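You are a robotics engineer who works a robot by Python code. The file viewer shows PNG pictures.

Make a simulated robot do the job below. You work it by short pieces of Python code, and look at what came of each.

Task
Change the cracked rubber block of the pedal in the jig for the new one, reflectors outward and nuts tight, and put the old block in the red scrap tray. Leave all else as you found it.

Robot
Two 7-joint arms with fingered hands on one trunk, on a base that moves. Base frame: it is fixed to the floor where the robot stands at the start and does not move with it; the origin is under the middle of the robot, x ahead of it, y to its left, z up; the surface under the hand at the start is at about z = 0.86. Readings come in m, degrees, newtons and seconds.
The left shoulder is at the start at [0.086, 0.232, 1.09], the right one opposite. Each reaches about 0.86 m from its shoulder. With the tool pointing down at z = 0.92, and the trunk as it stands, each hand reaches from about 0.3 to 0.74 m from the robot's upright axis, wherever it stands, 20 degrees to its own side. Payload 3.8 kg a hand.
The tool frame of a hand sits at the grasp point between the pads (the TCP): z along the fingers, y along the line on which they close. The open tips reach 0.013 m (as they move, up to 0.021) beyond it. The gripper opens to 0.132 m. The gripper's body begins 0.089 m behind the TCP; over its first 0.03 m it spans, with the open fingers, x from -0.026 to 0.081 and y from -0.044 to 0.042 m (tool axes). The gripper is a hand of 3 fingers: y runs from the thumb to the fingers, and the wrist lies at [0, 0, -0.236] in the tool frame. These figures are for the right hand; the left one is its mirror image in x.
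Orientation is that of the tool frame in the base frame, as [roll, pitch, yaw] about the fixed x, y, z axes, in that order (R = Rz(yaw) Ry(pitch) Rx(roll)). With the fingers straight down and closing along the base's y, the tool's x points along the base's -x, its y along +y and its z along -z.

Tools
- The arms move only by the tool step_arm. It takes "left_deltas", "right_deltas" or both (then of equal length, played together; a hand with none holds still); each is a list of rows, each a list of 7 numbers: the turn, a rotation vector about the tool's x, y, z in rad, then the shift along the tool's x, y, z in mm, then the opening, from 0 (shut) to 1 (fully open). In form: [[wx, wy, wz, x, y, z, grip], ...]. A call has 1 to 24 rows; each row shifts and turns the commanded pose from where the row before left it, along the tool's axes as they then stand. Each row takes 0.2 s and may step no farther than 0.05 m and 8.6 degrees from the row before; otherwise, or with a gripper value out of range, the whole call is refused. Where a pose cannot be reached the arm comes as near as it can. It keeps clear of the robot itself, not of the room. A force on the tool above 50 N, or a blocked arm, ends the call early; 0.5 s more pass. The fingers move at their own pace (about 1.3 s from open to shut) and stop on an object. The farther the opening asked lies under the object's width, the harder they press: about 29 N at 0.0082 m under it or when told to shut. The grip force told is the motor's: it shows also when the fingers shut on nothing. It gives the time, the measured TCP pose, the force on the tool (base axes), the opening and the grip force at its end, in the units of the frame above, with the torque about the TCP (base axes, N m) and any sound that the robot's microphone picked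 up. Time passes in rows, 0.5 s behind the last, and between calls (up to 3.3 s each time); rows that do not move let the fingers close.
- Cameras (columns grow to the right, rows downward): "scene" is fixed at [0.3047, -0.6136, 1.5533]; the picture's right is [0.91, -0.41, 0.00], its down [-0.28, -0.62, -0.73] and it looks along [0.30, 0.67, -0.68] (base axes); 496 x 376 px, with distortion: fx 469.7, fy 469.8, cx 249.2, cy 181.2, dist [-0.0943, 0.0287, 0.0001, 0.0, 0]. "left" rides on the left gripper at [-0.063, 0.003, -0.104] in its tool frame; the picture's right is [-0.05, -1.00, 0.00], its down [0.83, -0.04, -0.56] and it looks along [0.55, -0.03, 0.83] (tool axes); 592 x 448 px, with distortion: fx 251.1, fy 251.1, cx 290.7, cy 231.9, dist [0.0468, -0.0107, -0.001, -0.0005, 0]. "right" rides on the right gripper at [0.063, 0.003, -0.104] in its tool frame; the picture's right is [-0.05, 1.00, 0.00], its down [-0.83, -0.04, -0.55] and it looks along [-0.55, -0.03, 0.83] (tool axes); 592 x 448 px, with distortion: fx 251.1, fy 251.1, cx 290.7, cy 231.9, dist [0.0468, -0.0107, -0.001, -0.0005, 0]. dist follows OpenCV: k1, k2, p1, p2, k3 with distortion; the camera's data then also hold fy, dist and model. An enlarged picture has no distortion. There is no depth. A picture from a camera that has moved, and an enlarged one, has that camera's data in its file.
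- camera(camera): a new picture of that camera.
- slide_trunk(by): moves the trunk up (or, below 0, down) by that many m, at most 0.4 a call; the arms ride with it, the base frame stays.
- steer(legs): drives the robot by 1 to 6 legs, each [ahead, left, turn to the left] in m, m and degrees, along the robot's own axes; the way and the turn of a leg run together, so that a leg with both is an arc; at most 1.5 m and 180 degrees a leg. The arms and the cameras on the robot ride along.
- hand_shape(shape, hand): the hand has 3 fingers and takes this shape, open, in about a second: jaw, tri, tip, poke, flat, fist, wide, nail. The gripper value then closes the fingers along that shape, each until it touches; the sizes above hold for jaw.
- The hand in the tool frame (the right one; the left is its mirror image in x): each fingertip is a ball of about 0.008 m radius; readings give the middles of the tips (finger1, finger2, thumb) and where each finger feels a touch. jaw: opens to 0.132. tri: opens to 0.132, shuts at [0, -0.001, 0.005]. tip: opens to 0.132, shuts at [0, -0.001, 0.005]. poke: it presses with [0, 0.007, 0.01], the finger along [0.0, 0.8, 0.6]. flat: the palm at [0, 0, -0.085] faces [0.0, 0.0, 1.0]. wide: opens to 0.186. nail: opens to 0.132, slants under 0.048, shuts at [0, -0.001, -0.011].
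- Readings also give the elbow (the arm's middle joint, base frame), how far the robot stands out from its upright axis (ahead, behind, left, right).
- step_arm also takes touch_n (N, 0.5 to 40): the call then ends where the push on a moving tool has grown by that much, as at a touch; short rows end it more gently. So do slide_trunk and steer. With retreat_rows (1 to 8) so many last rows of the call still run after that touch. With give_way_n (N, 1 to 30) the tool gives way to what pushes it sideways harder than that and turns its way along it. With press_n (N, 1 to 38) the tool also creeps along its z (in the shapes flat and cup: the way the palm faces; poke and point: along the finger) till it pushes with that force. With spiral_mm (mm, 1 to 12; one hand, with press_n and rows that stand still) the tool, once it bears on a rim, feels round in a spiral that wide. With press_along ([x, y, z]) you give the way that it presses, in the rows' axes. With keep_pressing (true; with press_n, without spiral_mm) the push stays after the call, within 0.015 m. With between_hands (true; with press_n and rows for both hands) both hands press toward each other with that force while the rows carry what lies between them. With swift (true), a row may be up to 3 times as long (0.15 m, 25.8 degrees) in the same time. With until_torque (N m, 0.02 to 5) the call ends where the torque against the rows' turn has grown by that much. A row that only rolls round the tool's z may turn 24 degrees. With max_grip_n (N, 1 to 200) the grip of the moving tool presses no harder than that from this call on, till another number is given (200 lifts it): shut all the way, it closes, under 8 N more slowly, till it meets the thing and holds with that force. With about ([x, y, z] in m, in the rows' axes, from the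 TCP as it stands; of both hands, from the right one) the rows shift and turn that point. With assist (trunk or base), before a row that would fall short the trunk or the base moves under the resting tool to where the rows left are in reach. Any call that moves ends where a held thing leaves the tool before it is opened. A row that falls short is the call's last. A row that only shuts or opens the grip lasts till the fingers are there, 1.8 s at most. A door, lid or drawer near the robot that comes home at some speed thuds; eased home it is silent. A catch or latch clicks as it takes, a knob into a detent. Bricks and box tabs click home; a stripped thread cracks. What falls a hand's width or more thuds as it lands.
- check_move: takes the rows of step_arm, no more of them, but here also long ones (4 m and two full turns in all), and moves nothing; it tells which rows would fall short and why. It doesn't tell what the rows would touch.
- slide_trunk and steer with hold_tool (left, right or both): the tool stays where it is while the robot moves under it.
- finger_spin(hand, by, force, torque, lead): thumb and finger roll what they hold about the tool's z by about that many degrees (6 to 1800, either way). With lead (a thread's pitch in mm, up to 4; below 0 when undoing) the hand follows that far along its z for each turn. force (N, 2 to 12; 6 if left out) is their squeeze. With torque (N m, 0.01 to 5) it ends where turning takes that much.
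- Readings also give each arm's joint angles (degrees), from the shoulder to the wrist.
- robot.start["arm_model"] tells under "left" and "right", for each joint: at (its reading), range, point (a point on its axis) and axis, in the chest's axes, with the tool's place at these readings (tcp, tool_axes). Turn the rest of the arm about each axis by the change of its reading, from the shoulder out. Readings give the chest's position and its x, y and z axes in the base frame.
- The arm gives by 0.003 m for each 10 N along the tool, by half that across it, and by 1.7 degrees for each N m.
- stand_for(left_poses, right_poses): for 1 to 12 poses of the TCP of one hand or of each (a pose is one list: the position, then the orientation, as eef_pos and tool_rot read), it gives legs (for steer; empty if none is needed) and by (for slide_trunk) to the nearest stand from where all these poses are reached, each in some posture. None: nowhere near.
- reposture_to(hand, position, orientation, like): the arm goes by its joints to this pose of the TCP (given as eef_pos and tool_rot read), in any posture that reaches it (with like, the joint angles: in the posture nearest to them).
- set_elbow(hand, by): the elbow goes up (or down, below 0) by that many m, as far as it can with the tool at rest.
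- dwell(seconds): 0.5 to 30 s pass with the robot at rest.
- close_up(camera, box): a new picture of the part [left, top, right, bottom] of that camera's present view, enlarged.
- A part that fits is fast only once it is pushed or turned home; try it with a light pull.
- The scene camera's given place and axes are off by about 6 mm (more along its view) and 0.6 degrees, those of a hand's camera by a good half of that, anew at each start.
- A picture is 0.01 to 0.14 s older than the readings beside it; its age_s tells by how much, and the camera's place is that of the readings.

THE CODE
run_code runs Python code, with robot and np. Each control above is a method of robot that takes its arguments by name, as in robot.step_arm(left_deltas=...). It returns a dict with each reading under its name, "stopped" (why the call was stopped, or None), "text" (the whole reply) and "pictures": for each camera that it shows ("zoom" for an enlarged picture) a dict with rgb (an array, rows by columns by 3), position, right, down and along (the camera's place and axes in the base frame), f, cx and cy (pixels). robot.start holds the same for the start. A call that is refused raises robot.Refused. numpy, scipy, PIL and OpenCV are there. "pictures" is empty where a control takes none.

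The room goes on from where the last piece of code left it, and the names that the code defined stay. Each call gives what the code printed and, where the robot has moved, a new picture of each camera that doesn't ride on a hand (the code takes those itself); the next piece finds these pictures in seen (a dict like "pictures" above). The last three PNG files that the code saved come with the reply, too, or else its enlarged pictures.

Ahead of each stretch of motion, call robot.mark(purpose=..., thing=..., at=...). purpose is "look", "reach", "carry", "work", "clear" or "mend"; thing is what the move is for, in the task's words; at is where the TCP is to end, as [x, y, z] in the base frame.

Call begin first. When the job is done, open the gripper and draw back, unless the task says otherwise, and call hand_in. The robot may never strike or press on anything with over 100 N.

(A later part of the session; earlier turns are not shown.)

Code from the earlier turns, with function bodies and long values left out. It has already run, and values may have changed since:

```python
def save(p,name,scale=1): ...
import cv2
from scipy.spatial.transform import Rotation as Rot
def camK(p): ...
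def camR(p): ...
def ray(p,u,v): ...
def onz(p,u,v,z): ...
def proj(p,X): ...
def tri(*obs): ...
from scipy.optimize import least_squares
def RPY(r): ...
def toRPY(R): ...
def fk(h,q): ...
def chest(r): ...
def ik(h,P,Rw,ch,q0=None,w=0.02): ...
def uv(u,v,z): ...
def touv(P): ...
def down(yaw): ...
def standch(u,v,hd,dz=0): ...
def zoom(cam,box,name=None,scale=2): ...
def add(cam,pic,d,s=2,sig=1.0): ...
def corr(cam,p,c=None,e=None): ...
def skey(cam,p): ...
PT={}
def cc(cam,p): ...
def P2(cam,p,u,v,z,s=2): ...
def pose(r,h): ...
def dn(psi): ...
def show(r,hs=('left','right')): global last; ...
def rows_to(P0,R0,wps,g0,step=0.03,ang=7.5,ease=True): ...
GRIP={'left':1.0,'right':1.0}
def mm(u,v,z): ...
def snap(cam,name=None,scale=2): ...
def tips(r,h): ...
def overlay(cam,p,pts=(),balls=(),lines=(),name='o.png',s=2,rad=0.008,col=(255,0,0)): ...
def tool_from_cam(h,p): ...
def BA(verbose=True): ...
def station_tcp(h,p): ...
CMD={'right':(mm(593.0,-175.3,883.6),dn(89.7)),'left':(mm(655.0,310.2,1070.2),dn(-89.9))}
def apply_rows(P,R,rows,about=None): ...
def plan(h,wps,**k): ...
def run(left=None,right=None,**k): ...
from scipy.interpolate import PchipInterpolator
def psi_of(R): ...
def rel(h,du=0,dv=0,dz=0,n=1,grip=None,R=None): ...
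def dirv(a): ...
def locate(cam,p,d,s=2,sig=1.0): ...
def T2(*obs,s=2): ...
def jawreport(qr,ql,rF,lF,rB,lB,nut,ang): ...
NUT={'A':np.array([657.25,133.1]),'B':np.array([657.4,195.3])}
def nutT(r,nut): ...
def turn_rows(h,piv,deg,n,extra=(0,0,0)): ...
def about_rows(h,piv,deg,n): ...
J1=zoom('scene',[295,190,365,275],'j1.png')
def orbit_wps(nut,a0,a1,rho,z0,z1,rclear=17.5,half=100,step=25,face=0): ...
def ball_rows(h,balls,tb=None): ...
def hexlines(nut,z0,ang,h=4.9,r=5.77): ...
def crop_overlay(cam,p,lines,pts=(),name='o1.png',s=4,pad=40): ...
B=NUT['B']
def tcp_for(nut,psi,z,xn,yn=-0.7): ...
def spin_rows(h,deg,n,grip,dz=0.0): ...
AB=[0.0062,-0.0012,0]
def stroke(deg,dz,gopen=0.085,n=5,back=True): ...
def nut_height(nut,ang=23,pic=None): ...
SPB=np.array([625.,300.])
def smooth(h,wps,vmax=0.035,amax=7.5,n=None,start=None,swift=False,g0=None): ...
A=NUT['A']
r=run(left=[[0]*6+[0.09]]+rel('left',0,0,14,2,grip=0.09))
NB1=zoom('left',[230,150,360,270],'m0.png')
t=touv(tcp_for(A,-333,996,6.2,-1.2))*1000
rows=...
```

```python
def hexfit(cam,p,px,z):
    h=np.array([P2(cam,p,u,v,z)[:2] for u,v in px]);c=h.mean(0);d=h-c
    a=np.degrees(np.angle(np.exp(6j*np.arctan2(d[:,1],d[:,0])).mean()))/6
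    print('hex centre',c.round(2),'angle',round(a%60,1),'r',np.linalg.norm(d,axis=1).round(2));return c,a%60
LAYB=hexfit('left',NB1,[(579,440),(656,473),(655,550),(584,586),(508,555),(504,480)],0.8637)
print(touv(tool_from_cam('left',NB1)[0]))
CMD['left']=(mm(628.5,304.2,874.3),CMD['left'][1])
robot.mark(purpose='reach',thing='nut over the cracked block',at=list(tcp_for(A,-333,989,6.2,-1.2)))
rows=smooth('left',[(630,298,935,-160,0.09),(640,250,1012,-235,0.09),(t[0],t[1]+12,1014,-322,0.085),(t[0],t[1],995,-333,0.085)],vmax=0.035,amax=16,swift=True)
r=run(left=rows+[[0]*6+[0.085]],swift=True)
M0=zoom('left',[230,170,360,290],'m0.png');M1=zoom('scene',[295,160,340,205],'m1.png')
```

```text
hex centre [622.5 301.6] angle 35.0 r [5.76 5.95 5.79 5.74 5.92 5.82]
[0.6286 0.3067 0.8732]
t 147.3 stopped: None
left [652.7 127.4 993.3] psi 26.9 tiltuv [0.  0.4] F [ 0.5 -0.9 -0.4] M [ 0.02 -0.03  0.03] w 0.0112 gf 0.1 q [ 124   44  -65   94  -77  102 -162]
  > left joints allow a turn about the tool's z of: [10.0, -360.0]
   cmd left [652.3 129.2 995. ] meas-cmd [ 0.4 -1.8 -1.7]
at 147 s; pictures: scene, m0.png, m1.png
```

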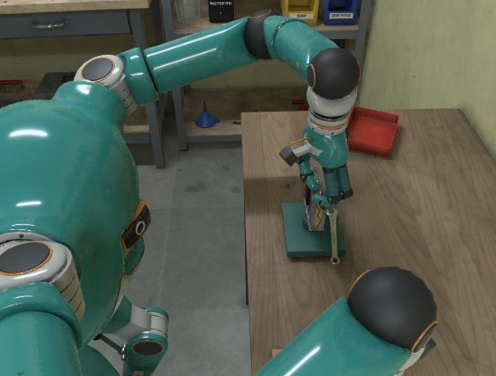

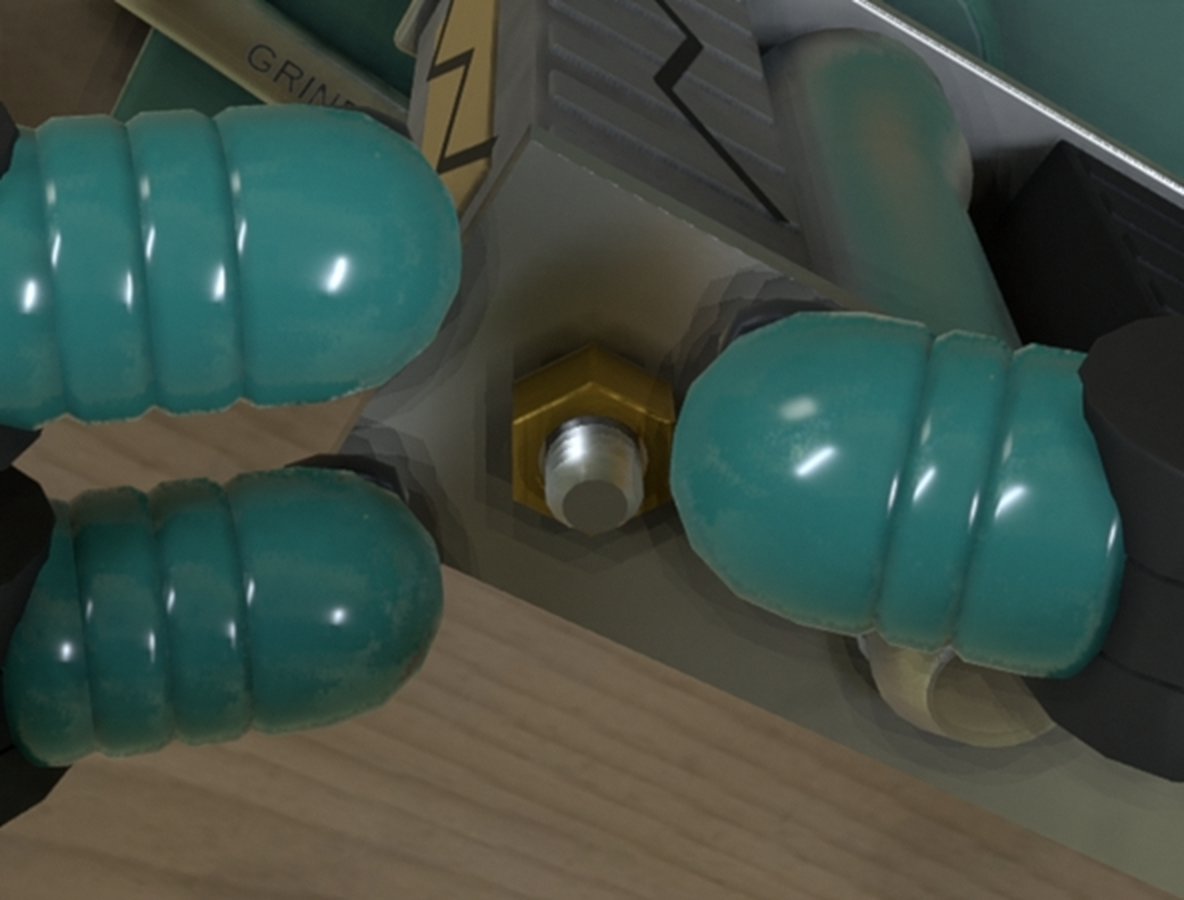

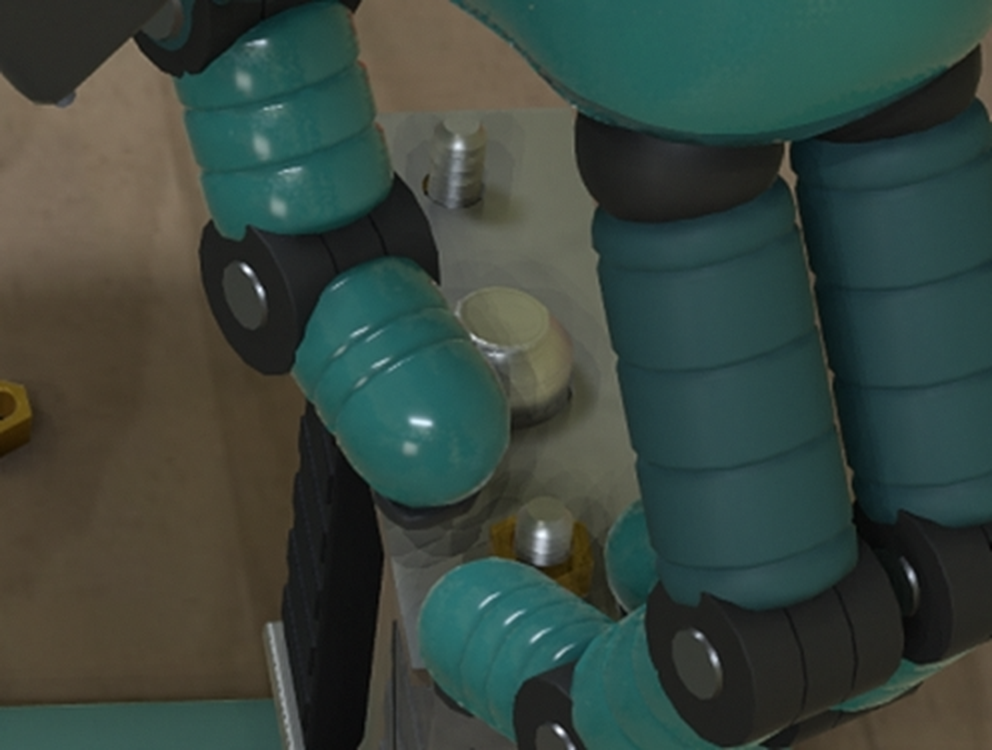

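```python
ql=locate('left',M0,dict(sA=(595,506),pFR=(534,138)))
P,R=station_tcp('left',M0);st=R.T@(PT['sA']-P)*1000;print('tcp',touv(P)*1000,'stud in tool',st)
dz=touv(P)[2]*1000-989.2
d=[st[0]-6.2,st[1]+1.3,dz];print(d)
r=run(left=[[0,0,0,d[0],d[1],d[2]/2,0.085],[0,0,0,0,0,d[2]/2,0.085]])
robot.mark(purpose='work',thing='undo the nut over the cracked block',at=list(tcp_for(A,-218,993,6.2,-1.2)))
r=run(left=[[0]*6+[0.0]]*3,max_grip_n=16)
M0=zoom('left',[230,170,360,290],'m0.png')
r=run(left=spin_rows('left',115,8,0.0,0.33),about=AB,swift=True)
M1=zoom('left',[230,170,360,290],'m1.png');M2=zoom('scene',[295,160,340,205],'m2.png')
```

```text
locate left 1.24 [-0.95  1.1  -1.07]
tcp [651.6552 127.7952 992.8058] stud in tool [ 7.3624 -2.2601 -7.2835]
[np.float64(1.1623548706016118), np.float64(-0.9600707757164944), np.float64(3.6057675663510054)]
t 147.9 stopped: None
left [653.8 129.1 991. ] psi 27.0 tiltuv [0.1 0.3] F [ 0.5  1.  -0.1] M [-0.01  0.01  0.03] w 0.0112 gf 0.1 q [ 123   44  -65   94  -77  102 -163]
  > left joints allow a turn about the tool's z of: [10.0, -360.0]
   cmd left [652.9 130.6 991.4] meas-cmd [ 0.9 -1.5 -0.4]
t 149.3 stopped: None
left [653.9 130.2 990.4] psi 27.0 tiltuv [0.1 0.3] F [-1.8  3.6  0.9] M [ 0.02 -0.    0.01] w 0.0001 gf 15.8 q [ 123   44  -65   94  -77  102 -162]
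  > left_mean force: [-0.19, 1.47, 0.26]
  > left_touch: [-, [0.0069, 0.0051, -0.003], [0.0052, -0.0051, -0.0024]]
  > right_mean force: [0.09, 0.06, -0.11]
  > left joints allow a turn about the tool's z of: [10.0, -360.0]
   cmd left [652.9 130.6 991.4] meas-cmd [ 1.  -0.4 -1. ]
t 151.4 stopped: None
left [661.1 130.5 991.3] psi 141.9 tiltuv [-0.2 -0.1] F [-2.7 -1.5  2.7] M [ 0.04 -0.03 -0.01] w 0.0001 gf 15.6 q [130  46 -76  93 -72  95 -51]
  > left_touch: [-, [0.0066, 0.005, -0.0028], [0.0051, -0.0049, -0.0032]]
  > left joints allow a turn about the tool's z of: [120.0, -250.0]
   cmd left [663.5 131.6 991.7] meas-cmd [-2.3 -1.1 -0.4]
at 151 s; pictures: scene, m0.png, m1.png, m2.png
```

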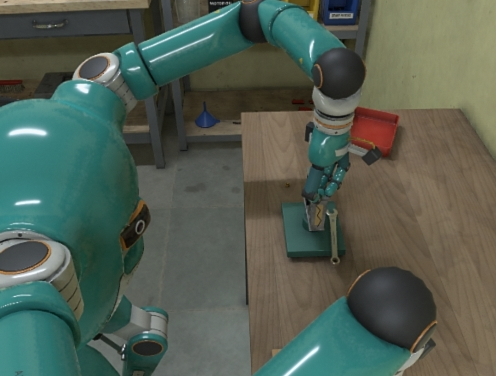

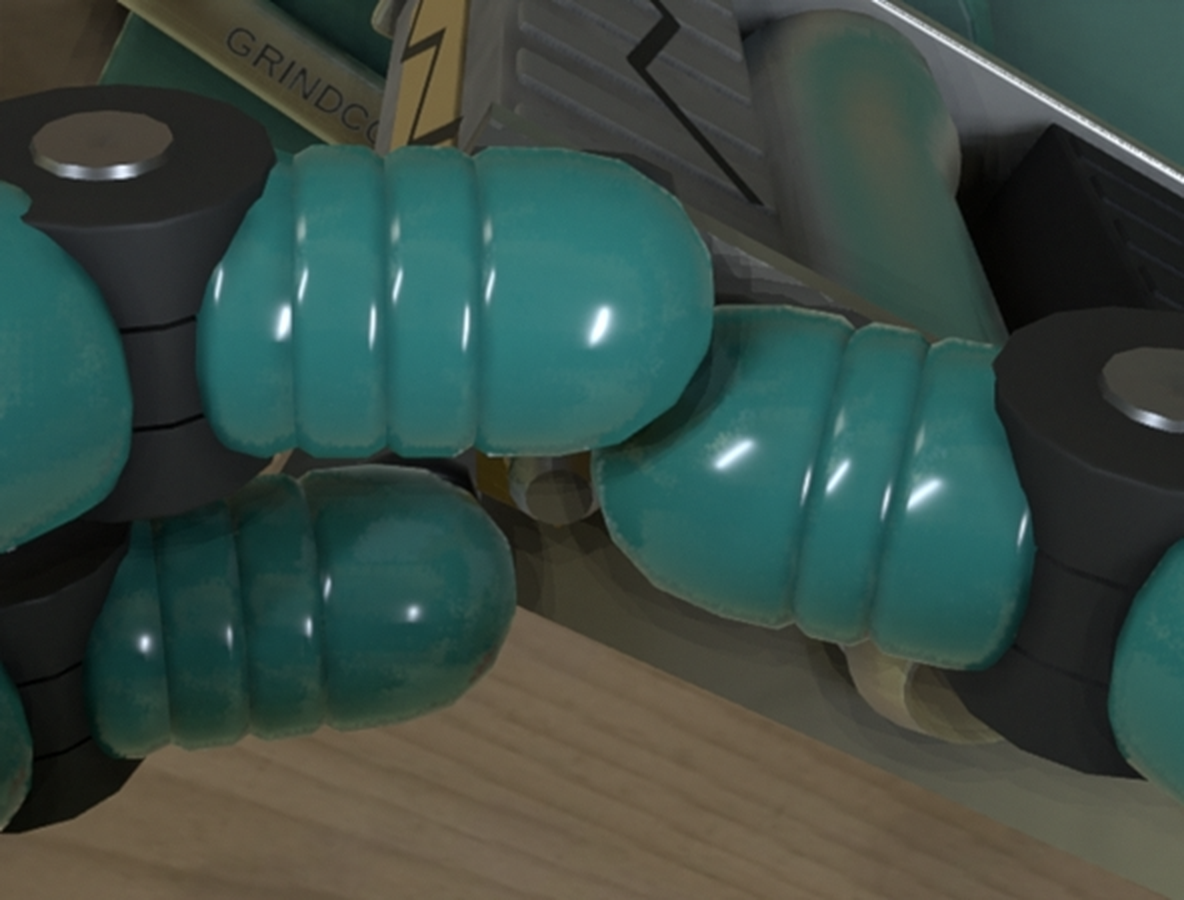

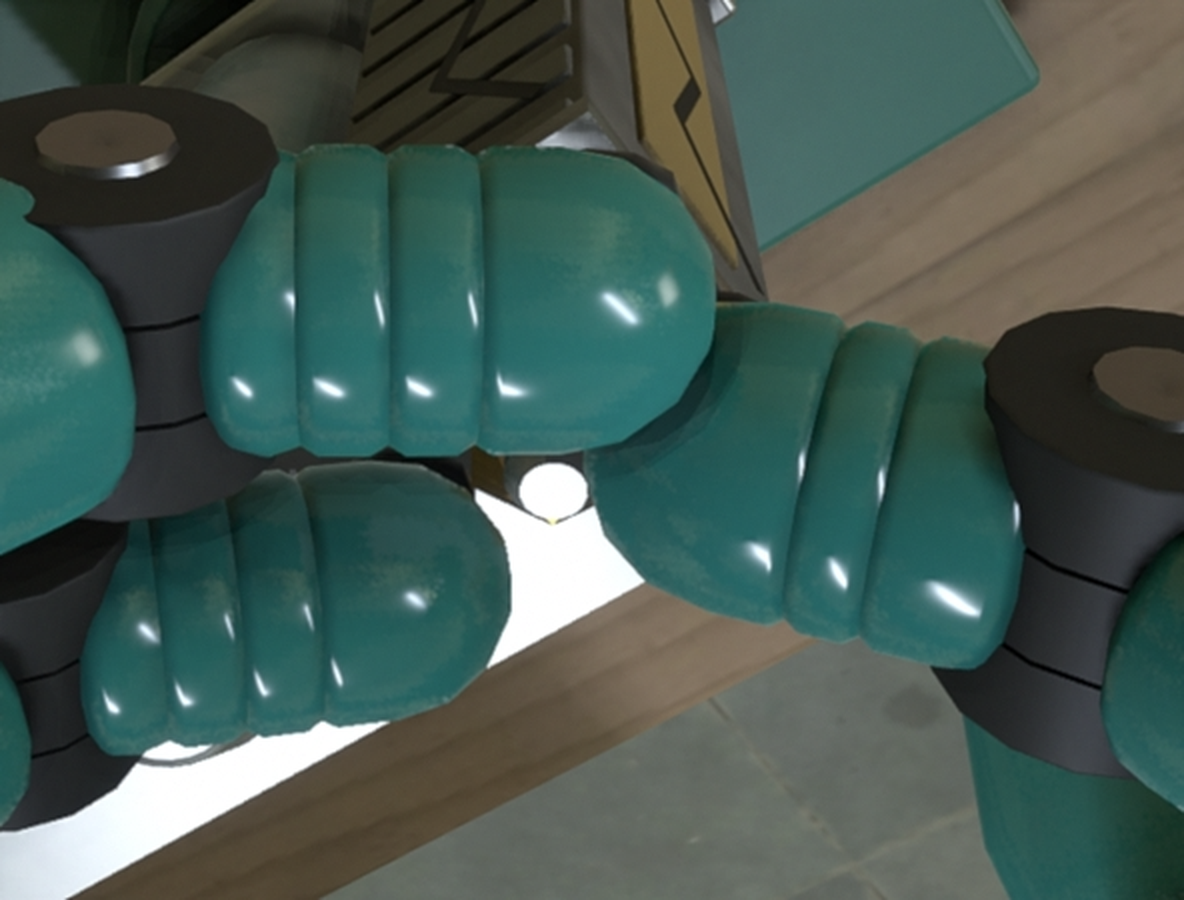

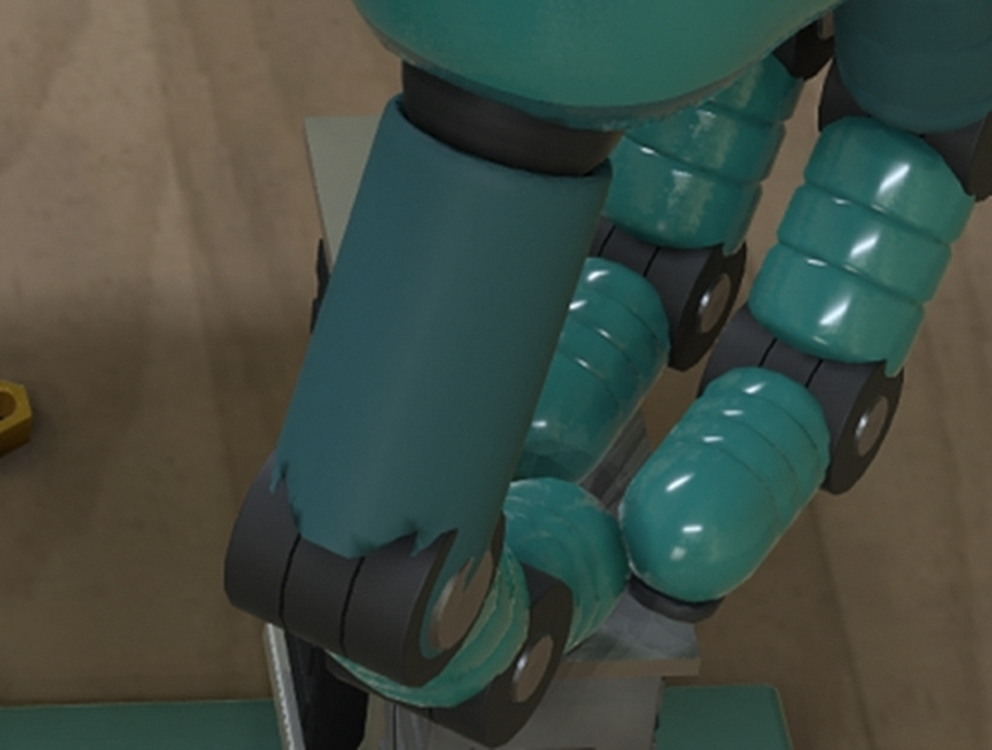

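```python
r=run(left=[[0]*6+[0.085]]+spin_rows('left',-115,5,0.085,0),about=AB,swift=True,max_grip_n=14)
r=run(left=stroke(115,0.25)*2,about=AB,swift=True)
M0=zoom('left',[255,200,335,265],'m0.png')
```

```text
t 154.3 stopped: None
left [653.8 132.1 992.9] psi 26.8 tiltuv [ 0.  -0.1] F [-0.1  0.2  0. ] M [ 0.02  0.02 -0.02] w 0.0107 gf 0.0 q [ 122   44  -64   95  -78  102 -163]
  > left joints allow a turn about the tool's z of: [10.0, -360.0]
   cmd left [652.9 130.6 991.7] meas-cmd [0.9 1.5 1.2]
t 162.4 stopped: None
left [654.9 130.5 991.6] psi 26.8 tiltuv [-0.2  0.1] F [-0.3  0.4 -0.5] M [0.01 0.   0.02] w 0.0111 gf 0.0 q [ 122   44  -65   94  -78  102 -163]
  > left joints allow a turn about the tool's z of: [10.0, -360.0]
   cmd left [652.9 130.6 992.2] meas-cmd [ 2.  -0.1 -0.6]
at 162 s; pictures: scene, m0.png
```

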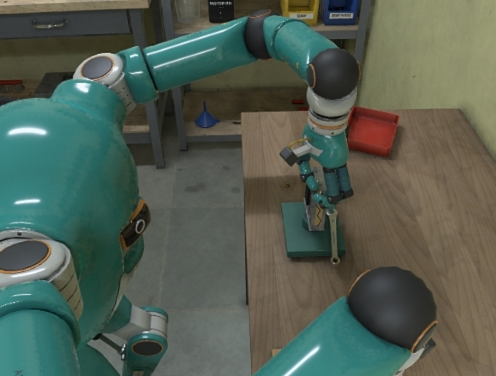

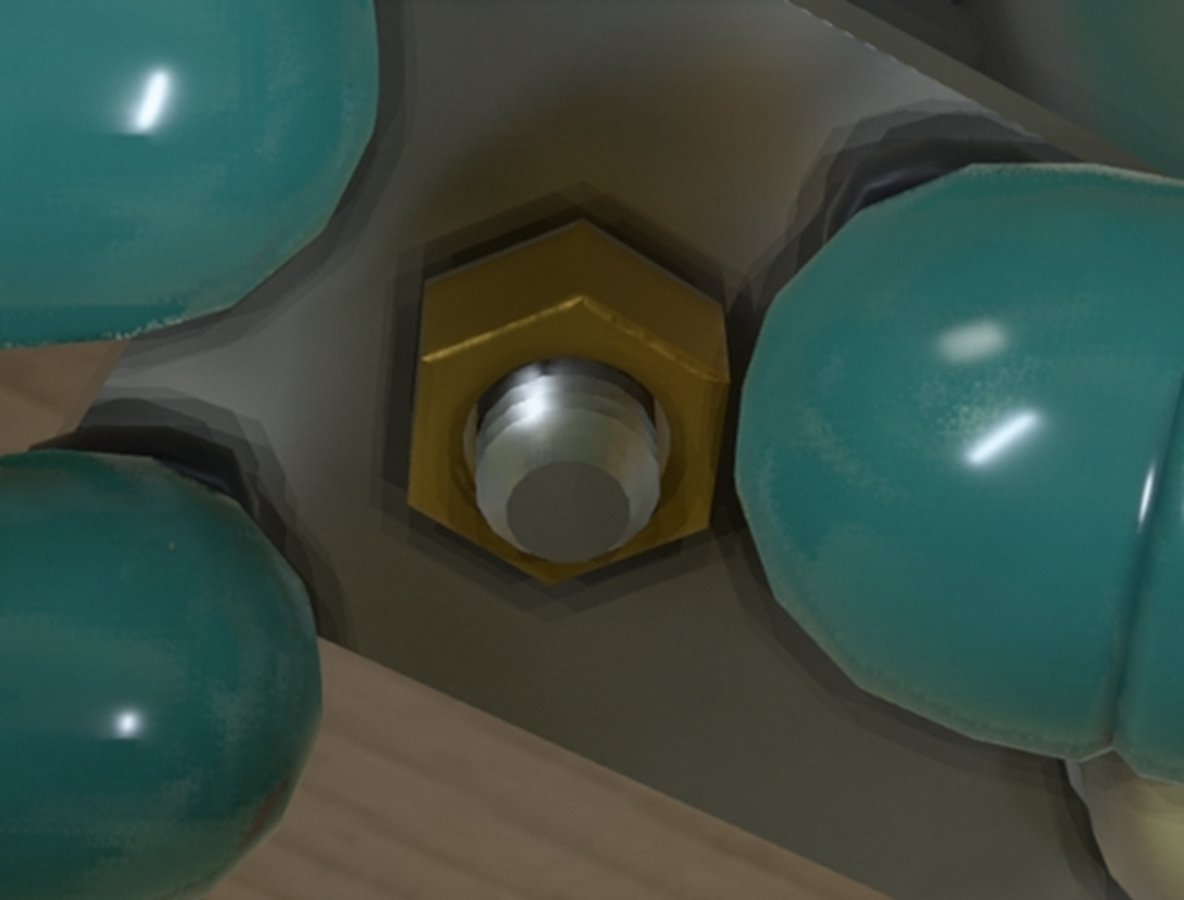

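```python
def nut_from_hand(p,stud,spx,hexpx,cam='left'):
    q=locate(cam,p,{stud:spx});c=touv(PT[stud])[:2]*1000
    def f(x):
        out=[]
        for u,v in hexpx:
            pr=(proj(q,[mm(*(c+5.77*dirv(x[1]+60*k)),990.6+4.9+x[0]) for k in range(6)])+.5)*2-.5
            e=pr-[u,v];out+=list(e[np.argmin((e**2).sum(1))])
        return out
    s=min((least_squares(f,[2,a]) for a in (10,30,50)),key=lambda s:s.cost)
    print('nut underside above plate',s.x[0].round(2),'angle',round(s.x[1]%60,1),'res',np.abs(s.fun).max().round(1));return s.x[0],s.x[1]%60
hA,aA=nut_from_hand(M0,'sA',(568,512),[(585,294),(730,382),(709,529),(552,587),(408,505),(419,361)])
if hA>0.8:
    for i in range(4):
        r=run(left=stroke(115,0.27)*2,about=AB,swift=True)
        if r['stopped']: break
M0=zoom('left',[255,200,335,265],'m0.png')
```

```text
locate left 0.14 [-0.89  0.05 -0.62]
nut underside above plate 0.85 angle 24.8 res 1.8
t 170.3 stopped: None
left [653.4 130.3 992.4] psi 26.9 tiltuv [0.1 0.2] F [-0.1 -0.5 -0.2] M [ 0.    0.   -0.01] w 0.0116 gf 0.2 q [ 123   44  -65   95  -77  102 -162]
  > left joints allow a turn about the tool's z of: [10.0, -360.0]
   cmd left [652.9 130.6 992.8] meas-cmd [ 0.6 -0.3 -0.4]
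t 178.2 stopped: None
left [654.4 130.9 994.4] psi 27.0 tiltuv [-0.1 -0.3] F [ 0.3 -0.2  0.2] M [ 0.04 -0.01  0.01] w 0.0111 gf 0.0 q [ 123   44  -65   94  -77  102 -163]
  > left joints allow a turn about the tool's z of: [10.0, -360.0]
   cmd left [652.9 130.6 993.3] meas-cmd [1.5 0.3 1.1]
t 185.9 stopped: None
left [653.3 131.3 995.2] psi 27.1 tiltuv [0.1 0. ] F [-0.1  0.3 -1.1] M [-0.02  0.    0.01] w 0.0108 gf 0.0 q [ 121   44  -64   95  -78  103 -162]
  > left joints allow a turn about the tool's z of: [10.0, -360.0]
   cmd left [652.9 130.6 993.8] meas-cmd [0.5 0.7 1.4]
t 193.2 stopped: None
left [654.5 130.8 996.1] psi 26.9 tiltuv [0.1 0.3] F [ 0.2 -0.4  0.1] M [-0.01 -0.04 -0.02] w 0.0108 gf 0.0 q [ 120   43  -63   94  -79  104 -162]
  > left joints allow a turn about the tool's z of: [10.0, -360.0]
   cmd left [652.9 130.6 994.4] meas-cmd [1.6 0.2 1.7]
at 193 s; pictures: scene, m0.png
```

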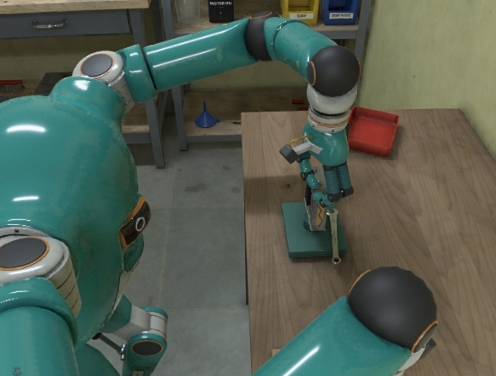

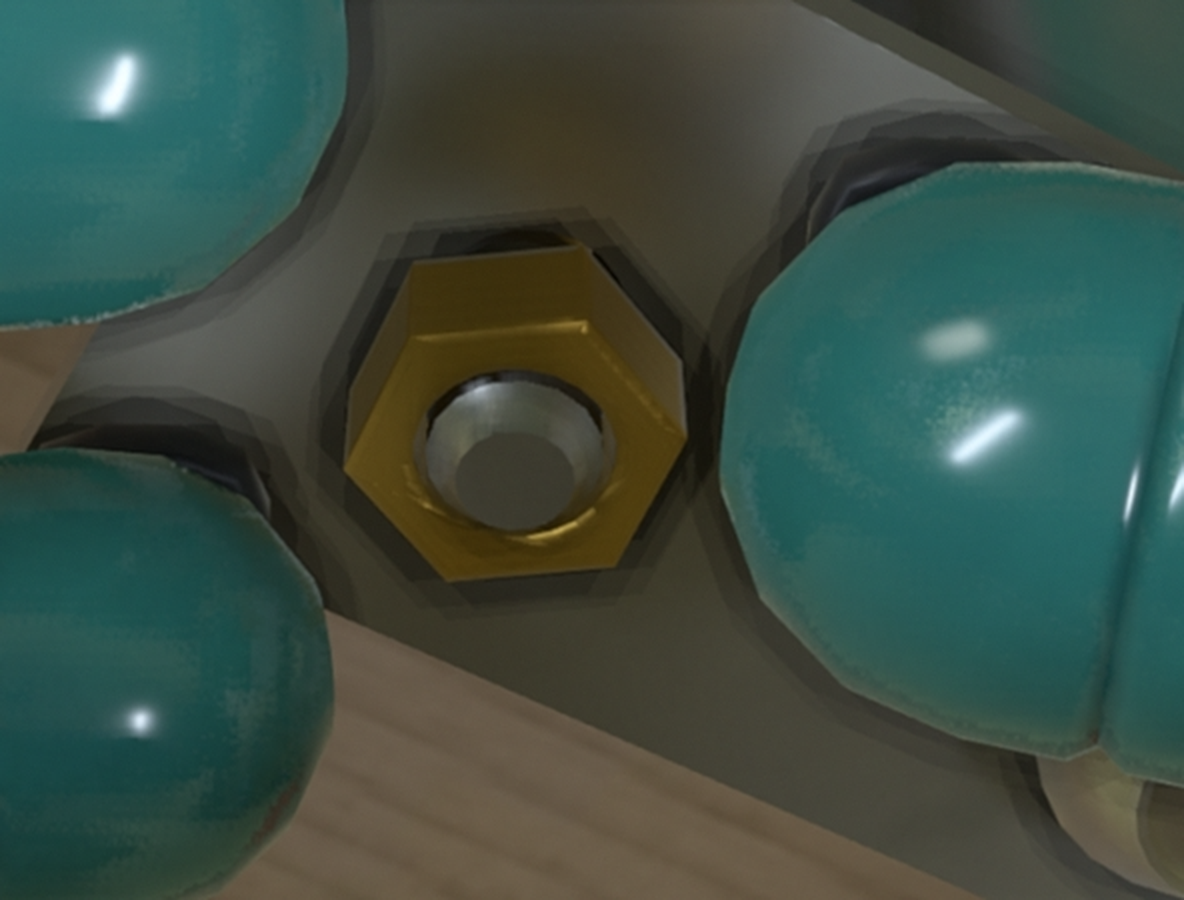

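```python
J3=zoom('scene',[295,190,365,275],'j3.png')
def shift(a,b,box):
    g=lambda p:cv2.cvtColor(p['rgb'],cv2.COLOR_RGB2GRAY).astype(np.float32)
    x0,y0,x1,y1=[v//2 for v in box];t=g(a)[y0:y1,x0:x1];res=cv2.matchTemplate(g(b),t,cv2.TM_CCOEFF_NORMED);_,mx,_,l=cv2.minMaxLoc(res)
    return (l[0]-x0)*2,(l[1]-y0)*2,round(mx,2)
for n,bx in dict(FR=(90,500,170,620),BR=(590,490,670,600),ring=(490,580,600,680)).items(): print(n,shift(J1,J3,bx))
hA,aA=nut_from_hand(M0,'sA',(514,480),[(587,321),(687,434),(615,568),(448,583),(344,470),(412,335)])
M1=zoom('left',[180,120,420,310],'m1.png')
```

```text
FR (14, 4, 0.99)
BR (12, -4, 0.94)
ring (10, -2, 0.78)
  locate left 0.3 [-1.91  0.6  -1.27]
nut underside above plate 3.13 angle 6.0 res 3.7
at 193 s; pictures: j3.png, m1.png
```

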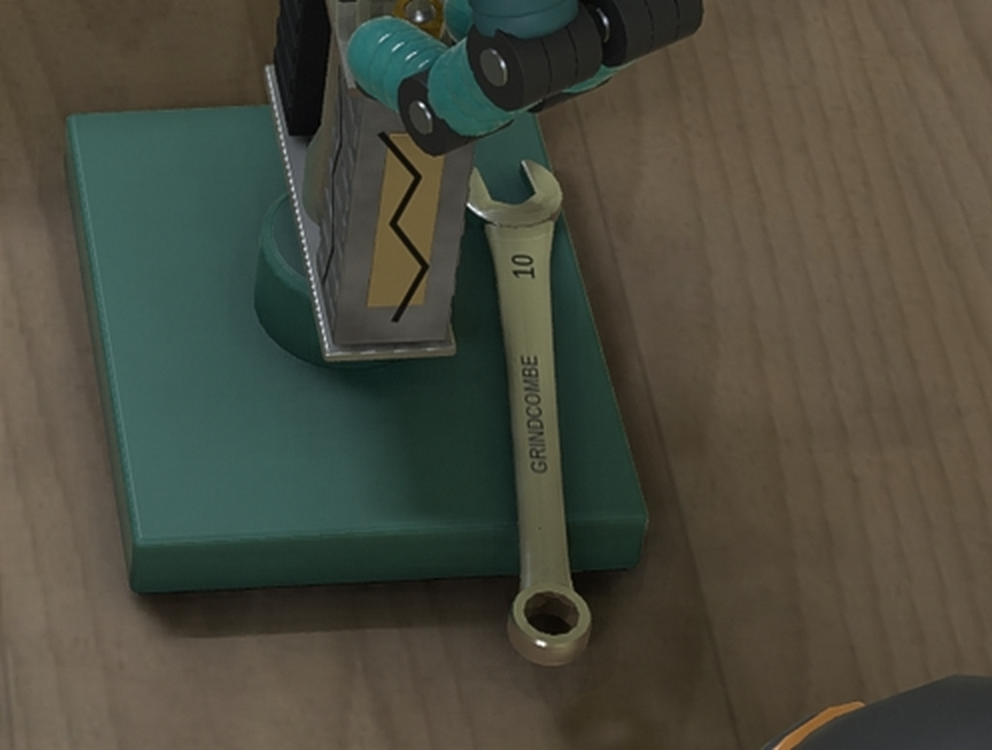

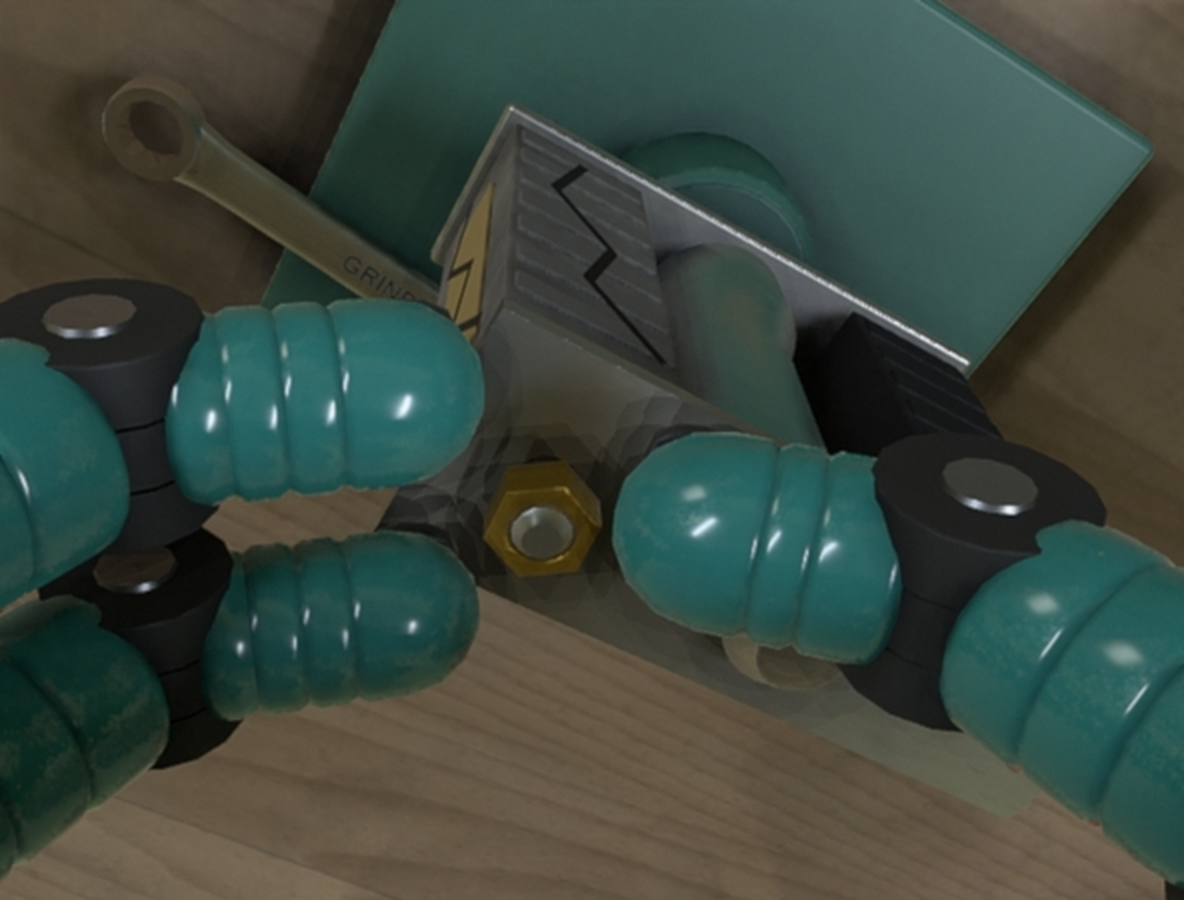

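```python
PED=['sA','sB','dome','pFL','pFR','pBL','pBR','lowBR','crack'];PT0={n:PT[n].copy() for n in PED};NUT0={k:v.copy() for k,v in NUT.items()}
def subshift(a,b,u,v,w=14,sr=14):
    g=lambda p:cv2.cvtColor(p['rgb'],cv2.COLOR_RGB2GRAY).astype(np.float32)
    x,y=int(u/2),int(v/2);t=g(a)[y-w:y+w,x-w:x+w];im=g(b)[max(0,y-w-sr):y+w+sr,max(0,x-w-sr):x+w+sr]
    res=cv2.matchTemplate(im,t,cv2.TM_CCOEFF_NORMED);_,mx,_,(i,j)=cv2.minMaxLoc(res)
    pk=lambda m,z_,p_:0.5*(m-p_)/(m-2*z_+p_)
    try: di,dj=pk(res[j,i-1],res[j,i],res[j,i+1]),pk(res[j-1,i],res[j,i],res[j+1,i])
    except IndexError: di=dj=0
    return np.array([i+di-(x-w-max(0,x-w-sr)),j+dj-(y-w-max(0,y-w-sr))])*2,mx
JREF=[((119,535),0.8775),((635,522),0.8775),((70,115),0.8775),((314,355),0.9135),((443,353),0.9135),((530,100),0.8775)]
JIG=np.zeros(3)
def jig_xf(P,J=None):
    J=JIG if J is None else J
    c=mm(657.3,164.2,0);return c+Rot.from_euler('z',J[2],degrees=True).apply(P-c)+mm(J[0],J[1],0)
def jig_update(name=None,thr=0.85):
    global JIG
    p=zoom('scene',[295,190,365,275],name);q=cc('scene',p);ob=[]
    for (u,v),z_ in JREF:
        d,mx=subshift(J1,p,u,v)
        if mx>thr: ob.append((onz(q,u/2,v/2,z_),onz(q,(u+d[0])/2,(v+d[1])/2,z_)))
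    if len(ob)<2: print('jig hidden',len(ob));return
    s=least_squares(lambda J:np.concatenate([(jig_xf(a,J)-b)[:2]*1000 for a,b in ob]),JIG,loss='soft_l1',f_scale=0.15);JIG=s.x
    for n in PED: PT[n]=jig_xf(PT0[n])
    for k in NUT: NUT[k]=touv(jig_xf(mm(*NUT0[k],0)))[:2]*1000
    print('jig',JIG.round(2),'n',len(ob),'res',np.abs(s.fun).max().round(2),'A',NUT['A'].round(2),'B',NUT['B'].round(2))
jig_update()
hA,aA=nut_from_hand(M0,'sA',(514,480),[(587,321),(687,434),(615,568),(448,583),(344,470),(412,335)])
P,R=station_tcp('left',M0);print('tcp',touv(P)*1000,'stud in tool',R.T@(PT['sA']-P)*1000)
```

```text
jig [ 1.4  -0.13  1.23] n 4 res 0.17 A [659.32 132.98] B [658.13 195.17]
  locate left 0.11 [-0.65 -0.35 -0.48]
nut underside above plate 3.1 angle 6.0 res 3.9
tcp [652.4539 130.2315 994.5717] stud in tool [ 7.3276  0.6337 -5.5462]
at 193 s; pictures: 248_zoom.png
```

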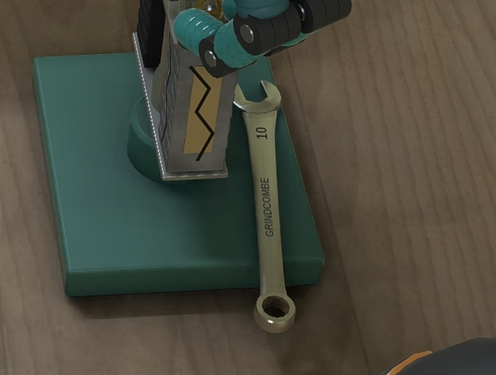

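```python
AB=[0.0062,-0.0007,0]
r=run(left=[[0,0,0,1.0,1.2,1.6,0.085]]+spin_rows('left',37,2,0.085,0),about=AB,swift=True,max_grip_n=9)
M0=zoom('left',[255,200,335,265],'m0.png')
r=run(left=[[0]*6+[0.0]]+spin_rows('left',78,4,0.0,0.1)+[[0]*6+[0.085]]+spin_rows('left',-115,5,0.085,0),about=AB,swift=True)
r=run(left=stroke(115,0.15),about=AB,swift=True)
M1=zoom('left',[255,200,335,265],'m1.png');jig_update()
```

```text
t 194.4 stopped: None
left [657.5 126.8 995.8] psi 64.2 tiltuv [-0.  0.] F [-0.4  1.6 -0.2] M [ 0.   -0.01  0.  ] w 0.0108 gf 0.0 q [ 124   44  -67   93  -76  102 -126]
  > left joints allow a turn about the tool's z of: [40.0, -330.0]
   cmd left [657.4 127.5 992.8] meas-cmd [ 0.1 -0.8  3. ]
t 198.3 stopped: None
left [653.8 131.  996.2] psi 26.8 tiltuv [ 0. -0.] F [-0.5 -1.   0.2] M [0.01 0.   0.02] w 0.0111 gf 0.0 q [ 122   44  -63   94  -78  104 -163]
  > left joints allow a turn about the tool's z of: [10.0, -360.0]
   cmd left [654.3 130.  992.9] meas-cmd [-0.5  1.   3.3]
t 200.5 stopped: stopped in row 6 (left hand): the held thing left the tool; the commanded pose is now the measured one
left [662.4 125.5 993.1] psi 96.2 tiltuv [-0.2 -0. ] F [0.8 0.6 4.7] M [ 0.05  0.01 -0.01] w 0.0 gf 8.6 q [124  43 -68  92 -77 100 -95]
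  > left_touch: [-, [0.0065, 0.0002, -0.0094], -]
  > left joints allow a turn about the tool's z of: [70.0, -300.0]
  > stopped in row 6 (left hand): the held thing left the tool; the commanded pose is now the measured one
jig [ 1.4  -0.14  1.23] n 4 res 0.19 A [659.32 132.97] B [658.13 195.15]
at 200 s; pictures: scene, m0.png, m1.png
```

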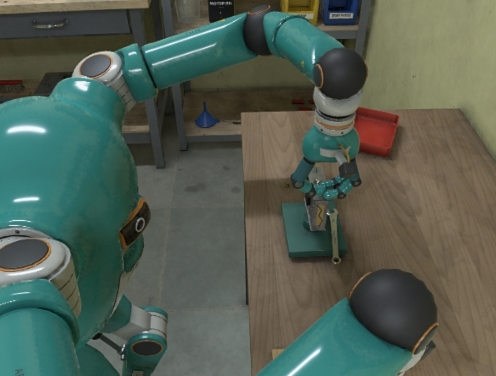

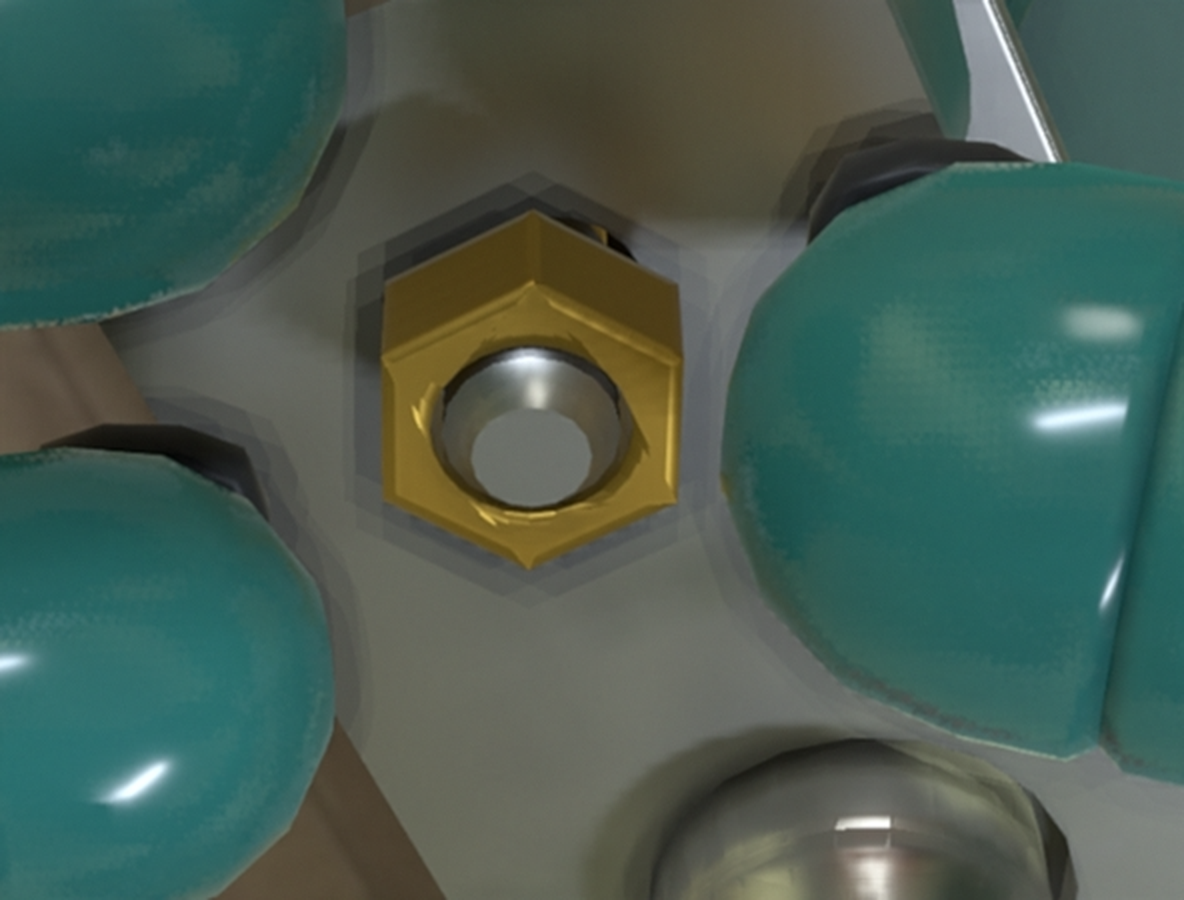

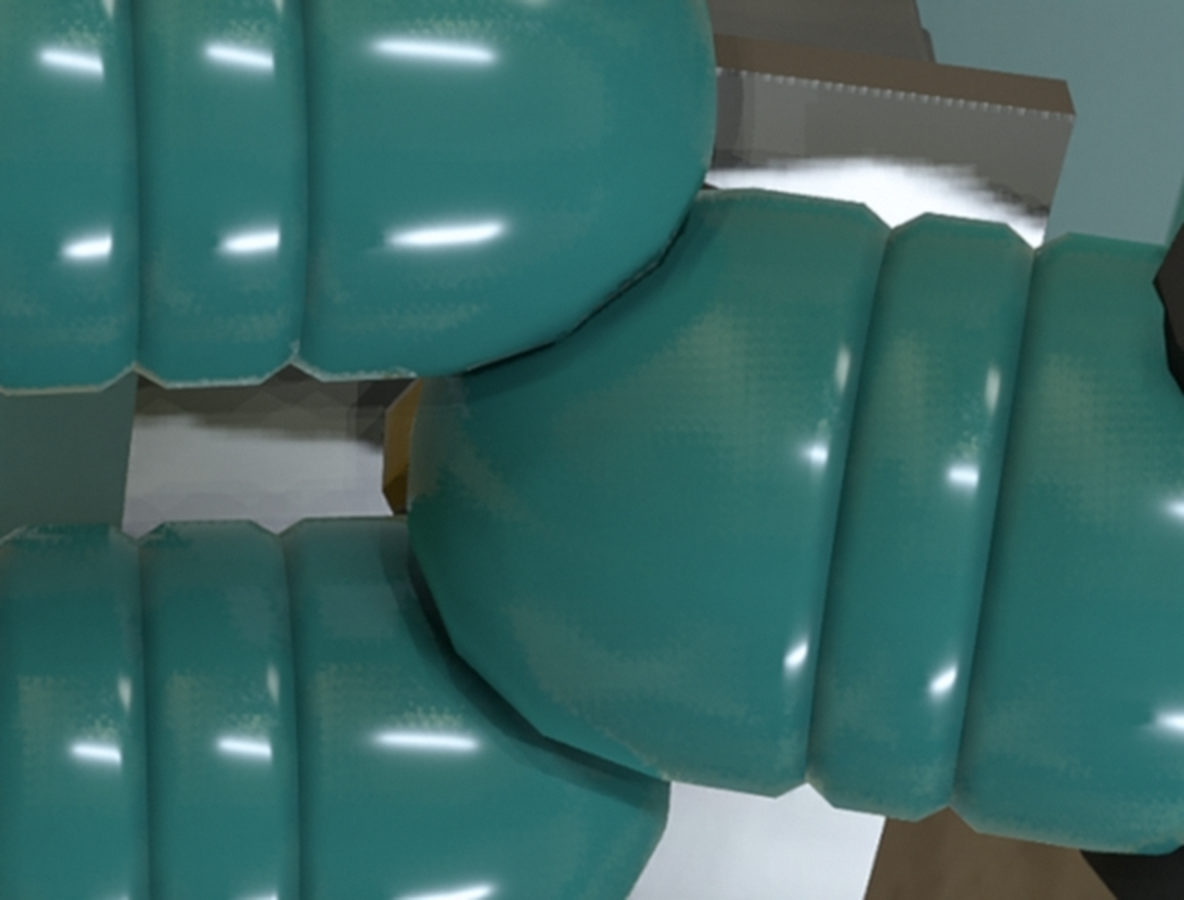

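```python
robot.mark(purpose='mend',thing='nut over the cracked block',at=list(CMD['left'][0]))
r=run(left=[[0]*6+[0.095]]*2)
print(r['left_fingertips'])
M0=zoom('left',[255,200,335,265],'m0.png');M1=zoom('scene',[295,160,340,205],'m1.png')
print(touv(tool_from_cam('left',M0)[0])*1000)
```

```text
t 202.4 stopped: None
left [662.4 125.5 993.5] psi 96.2 tiltuv [-0.2 -0. ] F [ 0.4 -0.2 -0.6] M [-0.   -0.02 -0.01] w 0.0126 gf 0.1 q [124  43 -68  92 -77 100 -95]
  > left_mean force: [-0.01, -0.22, 0.86]
  > right_mean force: [-0.03, 0.09, 0.18]
  > left joints allow a turn about the tool's z of: [70.0, -300.0]
   cmd left [662.4 125.5 993.1] meas-cmd [0.  0.  0.4]
[[-0.0127, 0.0129, -0.011], [0.0128, 0.0154, -0.0113], [0.0007, -0.0151, -0.012]]
[662.6524 124.2771 992.3982]
at 202 s; pictures: scene, m0.png, m1.png
```

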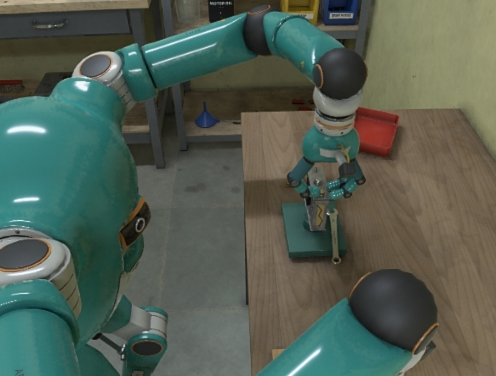

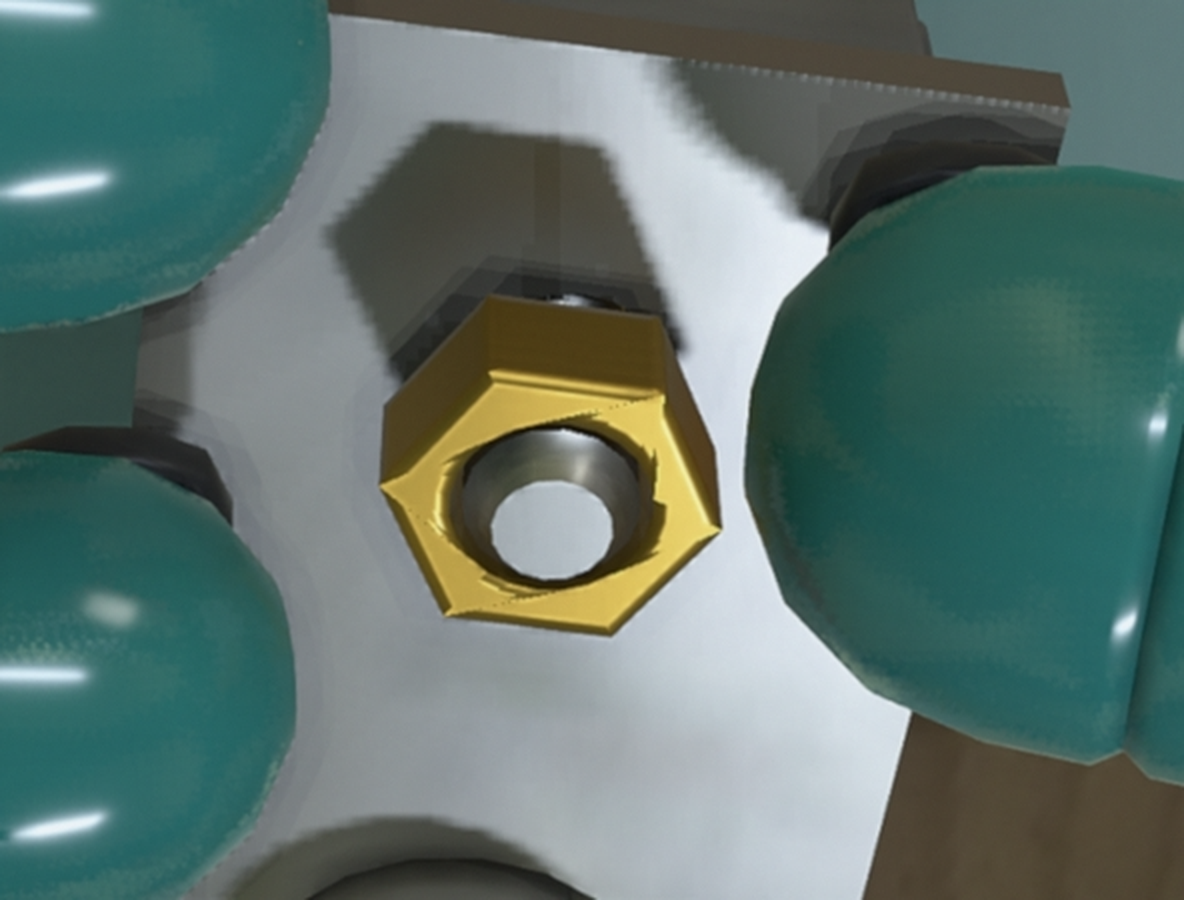

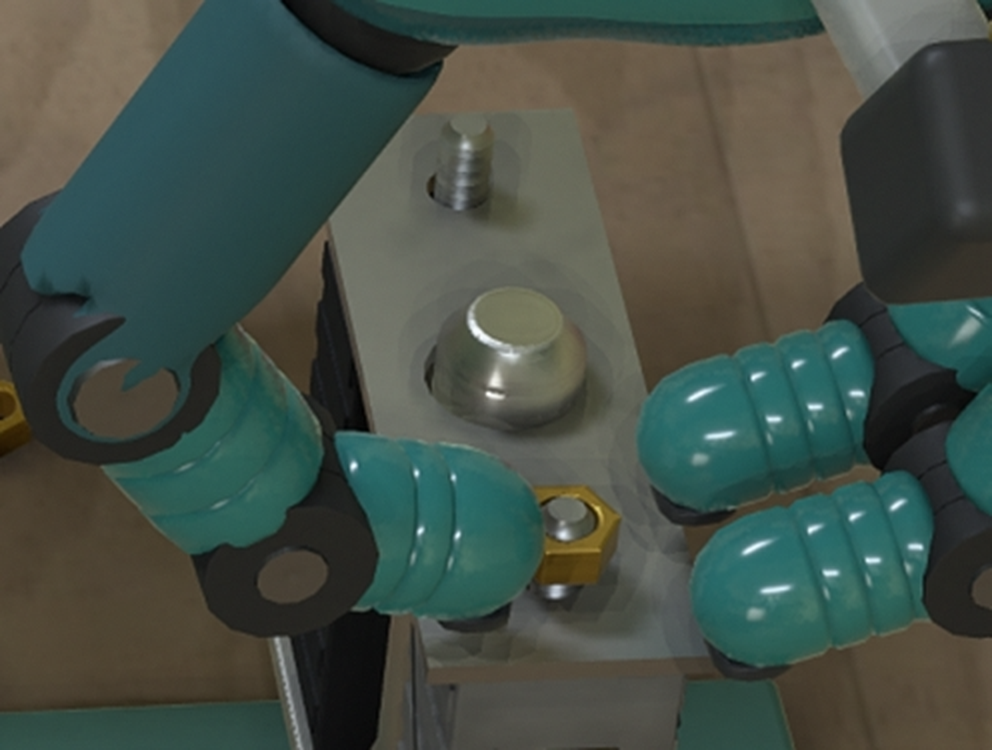

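```python
hA,aA=nut_from_hand(M0,'sA',(552,530),[(489,374),(664,396),(722,531),(613,636),(444,616),(380,486)])
P,R=station_tcp('left',M0);print('tcp',touv(P)*1000,'stud in tool',R.T@(PT['sA']-P)*1000)
crop_overlay('scene',M1,hexlines(NUT['A'],990.6+hA,aA),[PT['sA']],'o2.png')
```

```text
locate left 0.22 [-1.43  1.21  0.63]
nut underside above plate 3.38 angle 0.0 res 1.5
tcp [660.8158 124.8584 993.0403] stud in tool [ 8.2265 -0.6767 -7.0626]
at 202 s; pictures: o2.png
```

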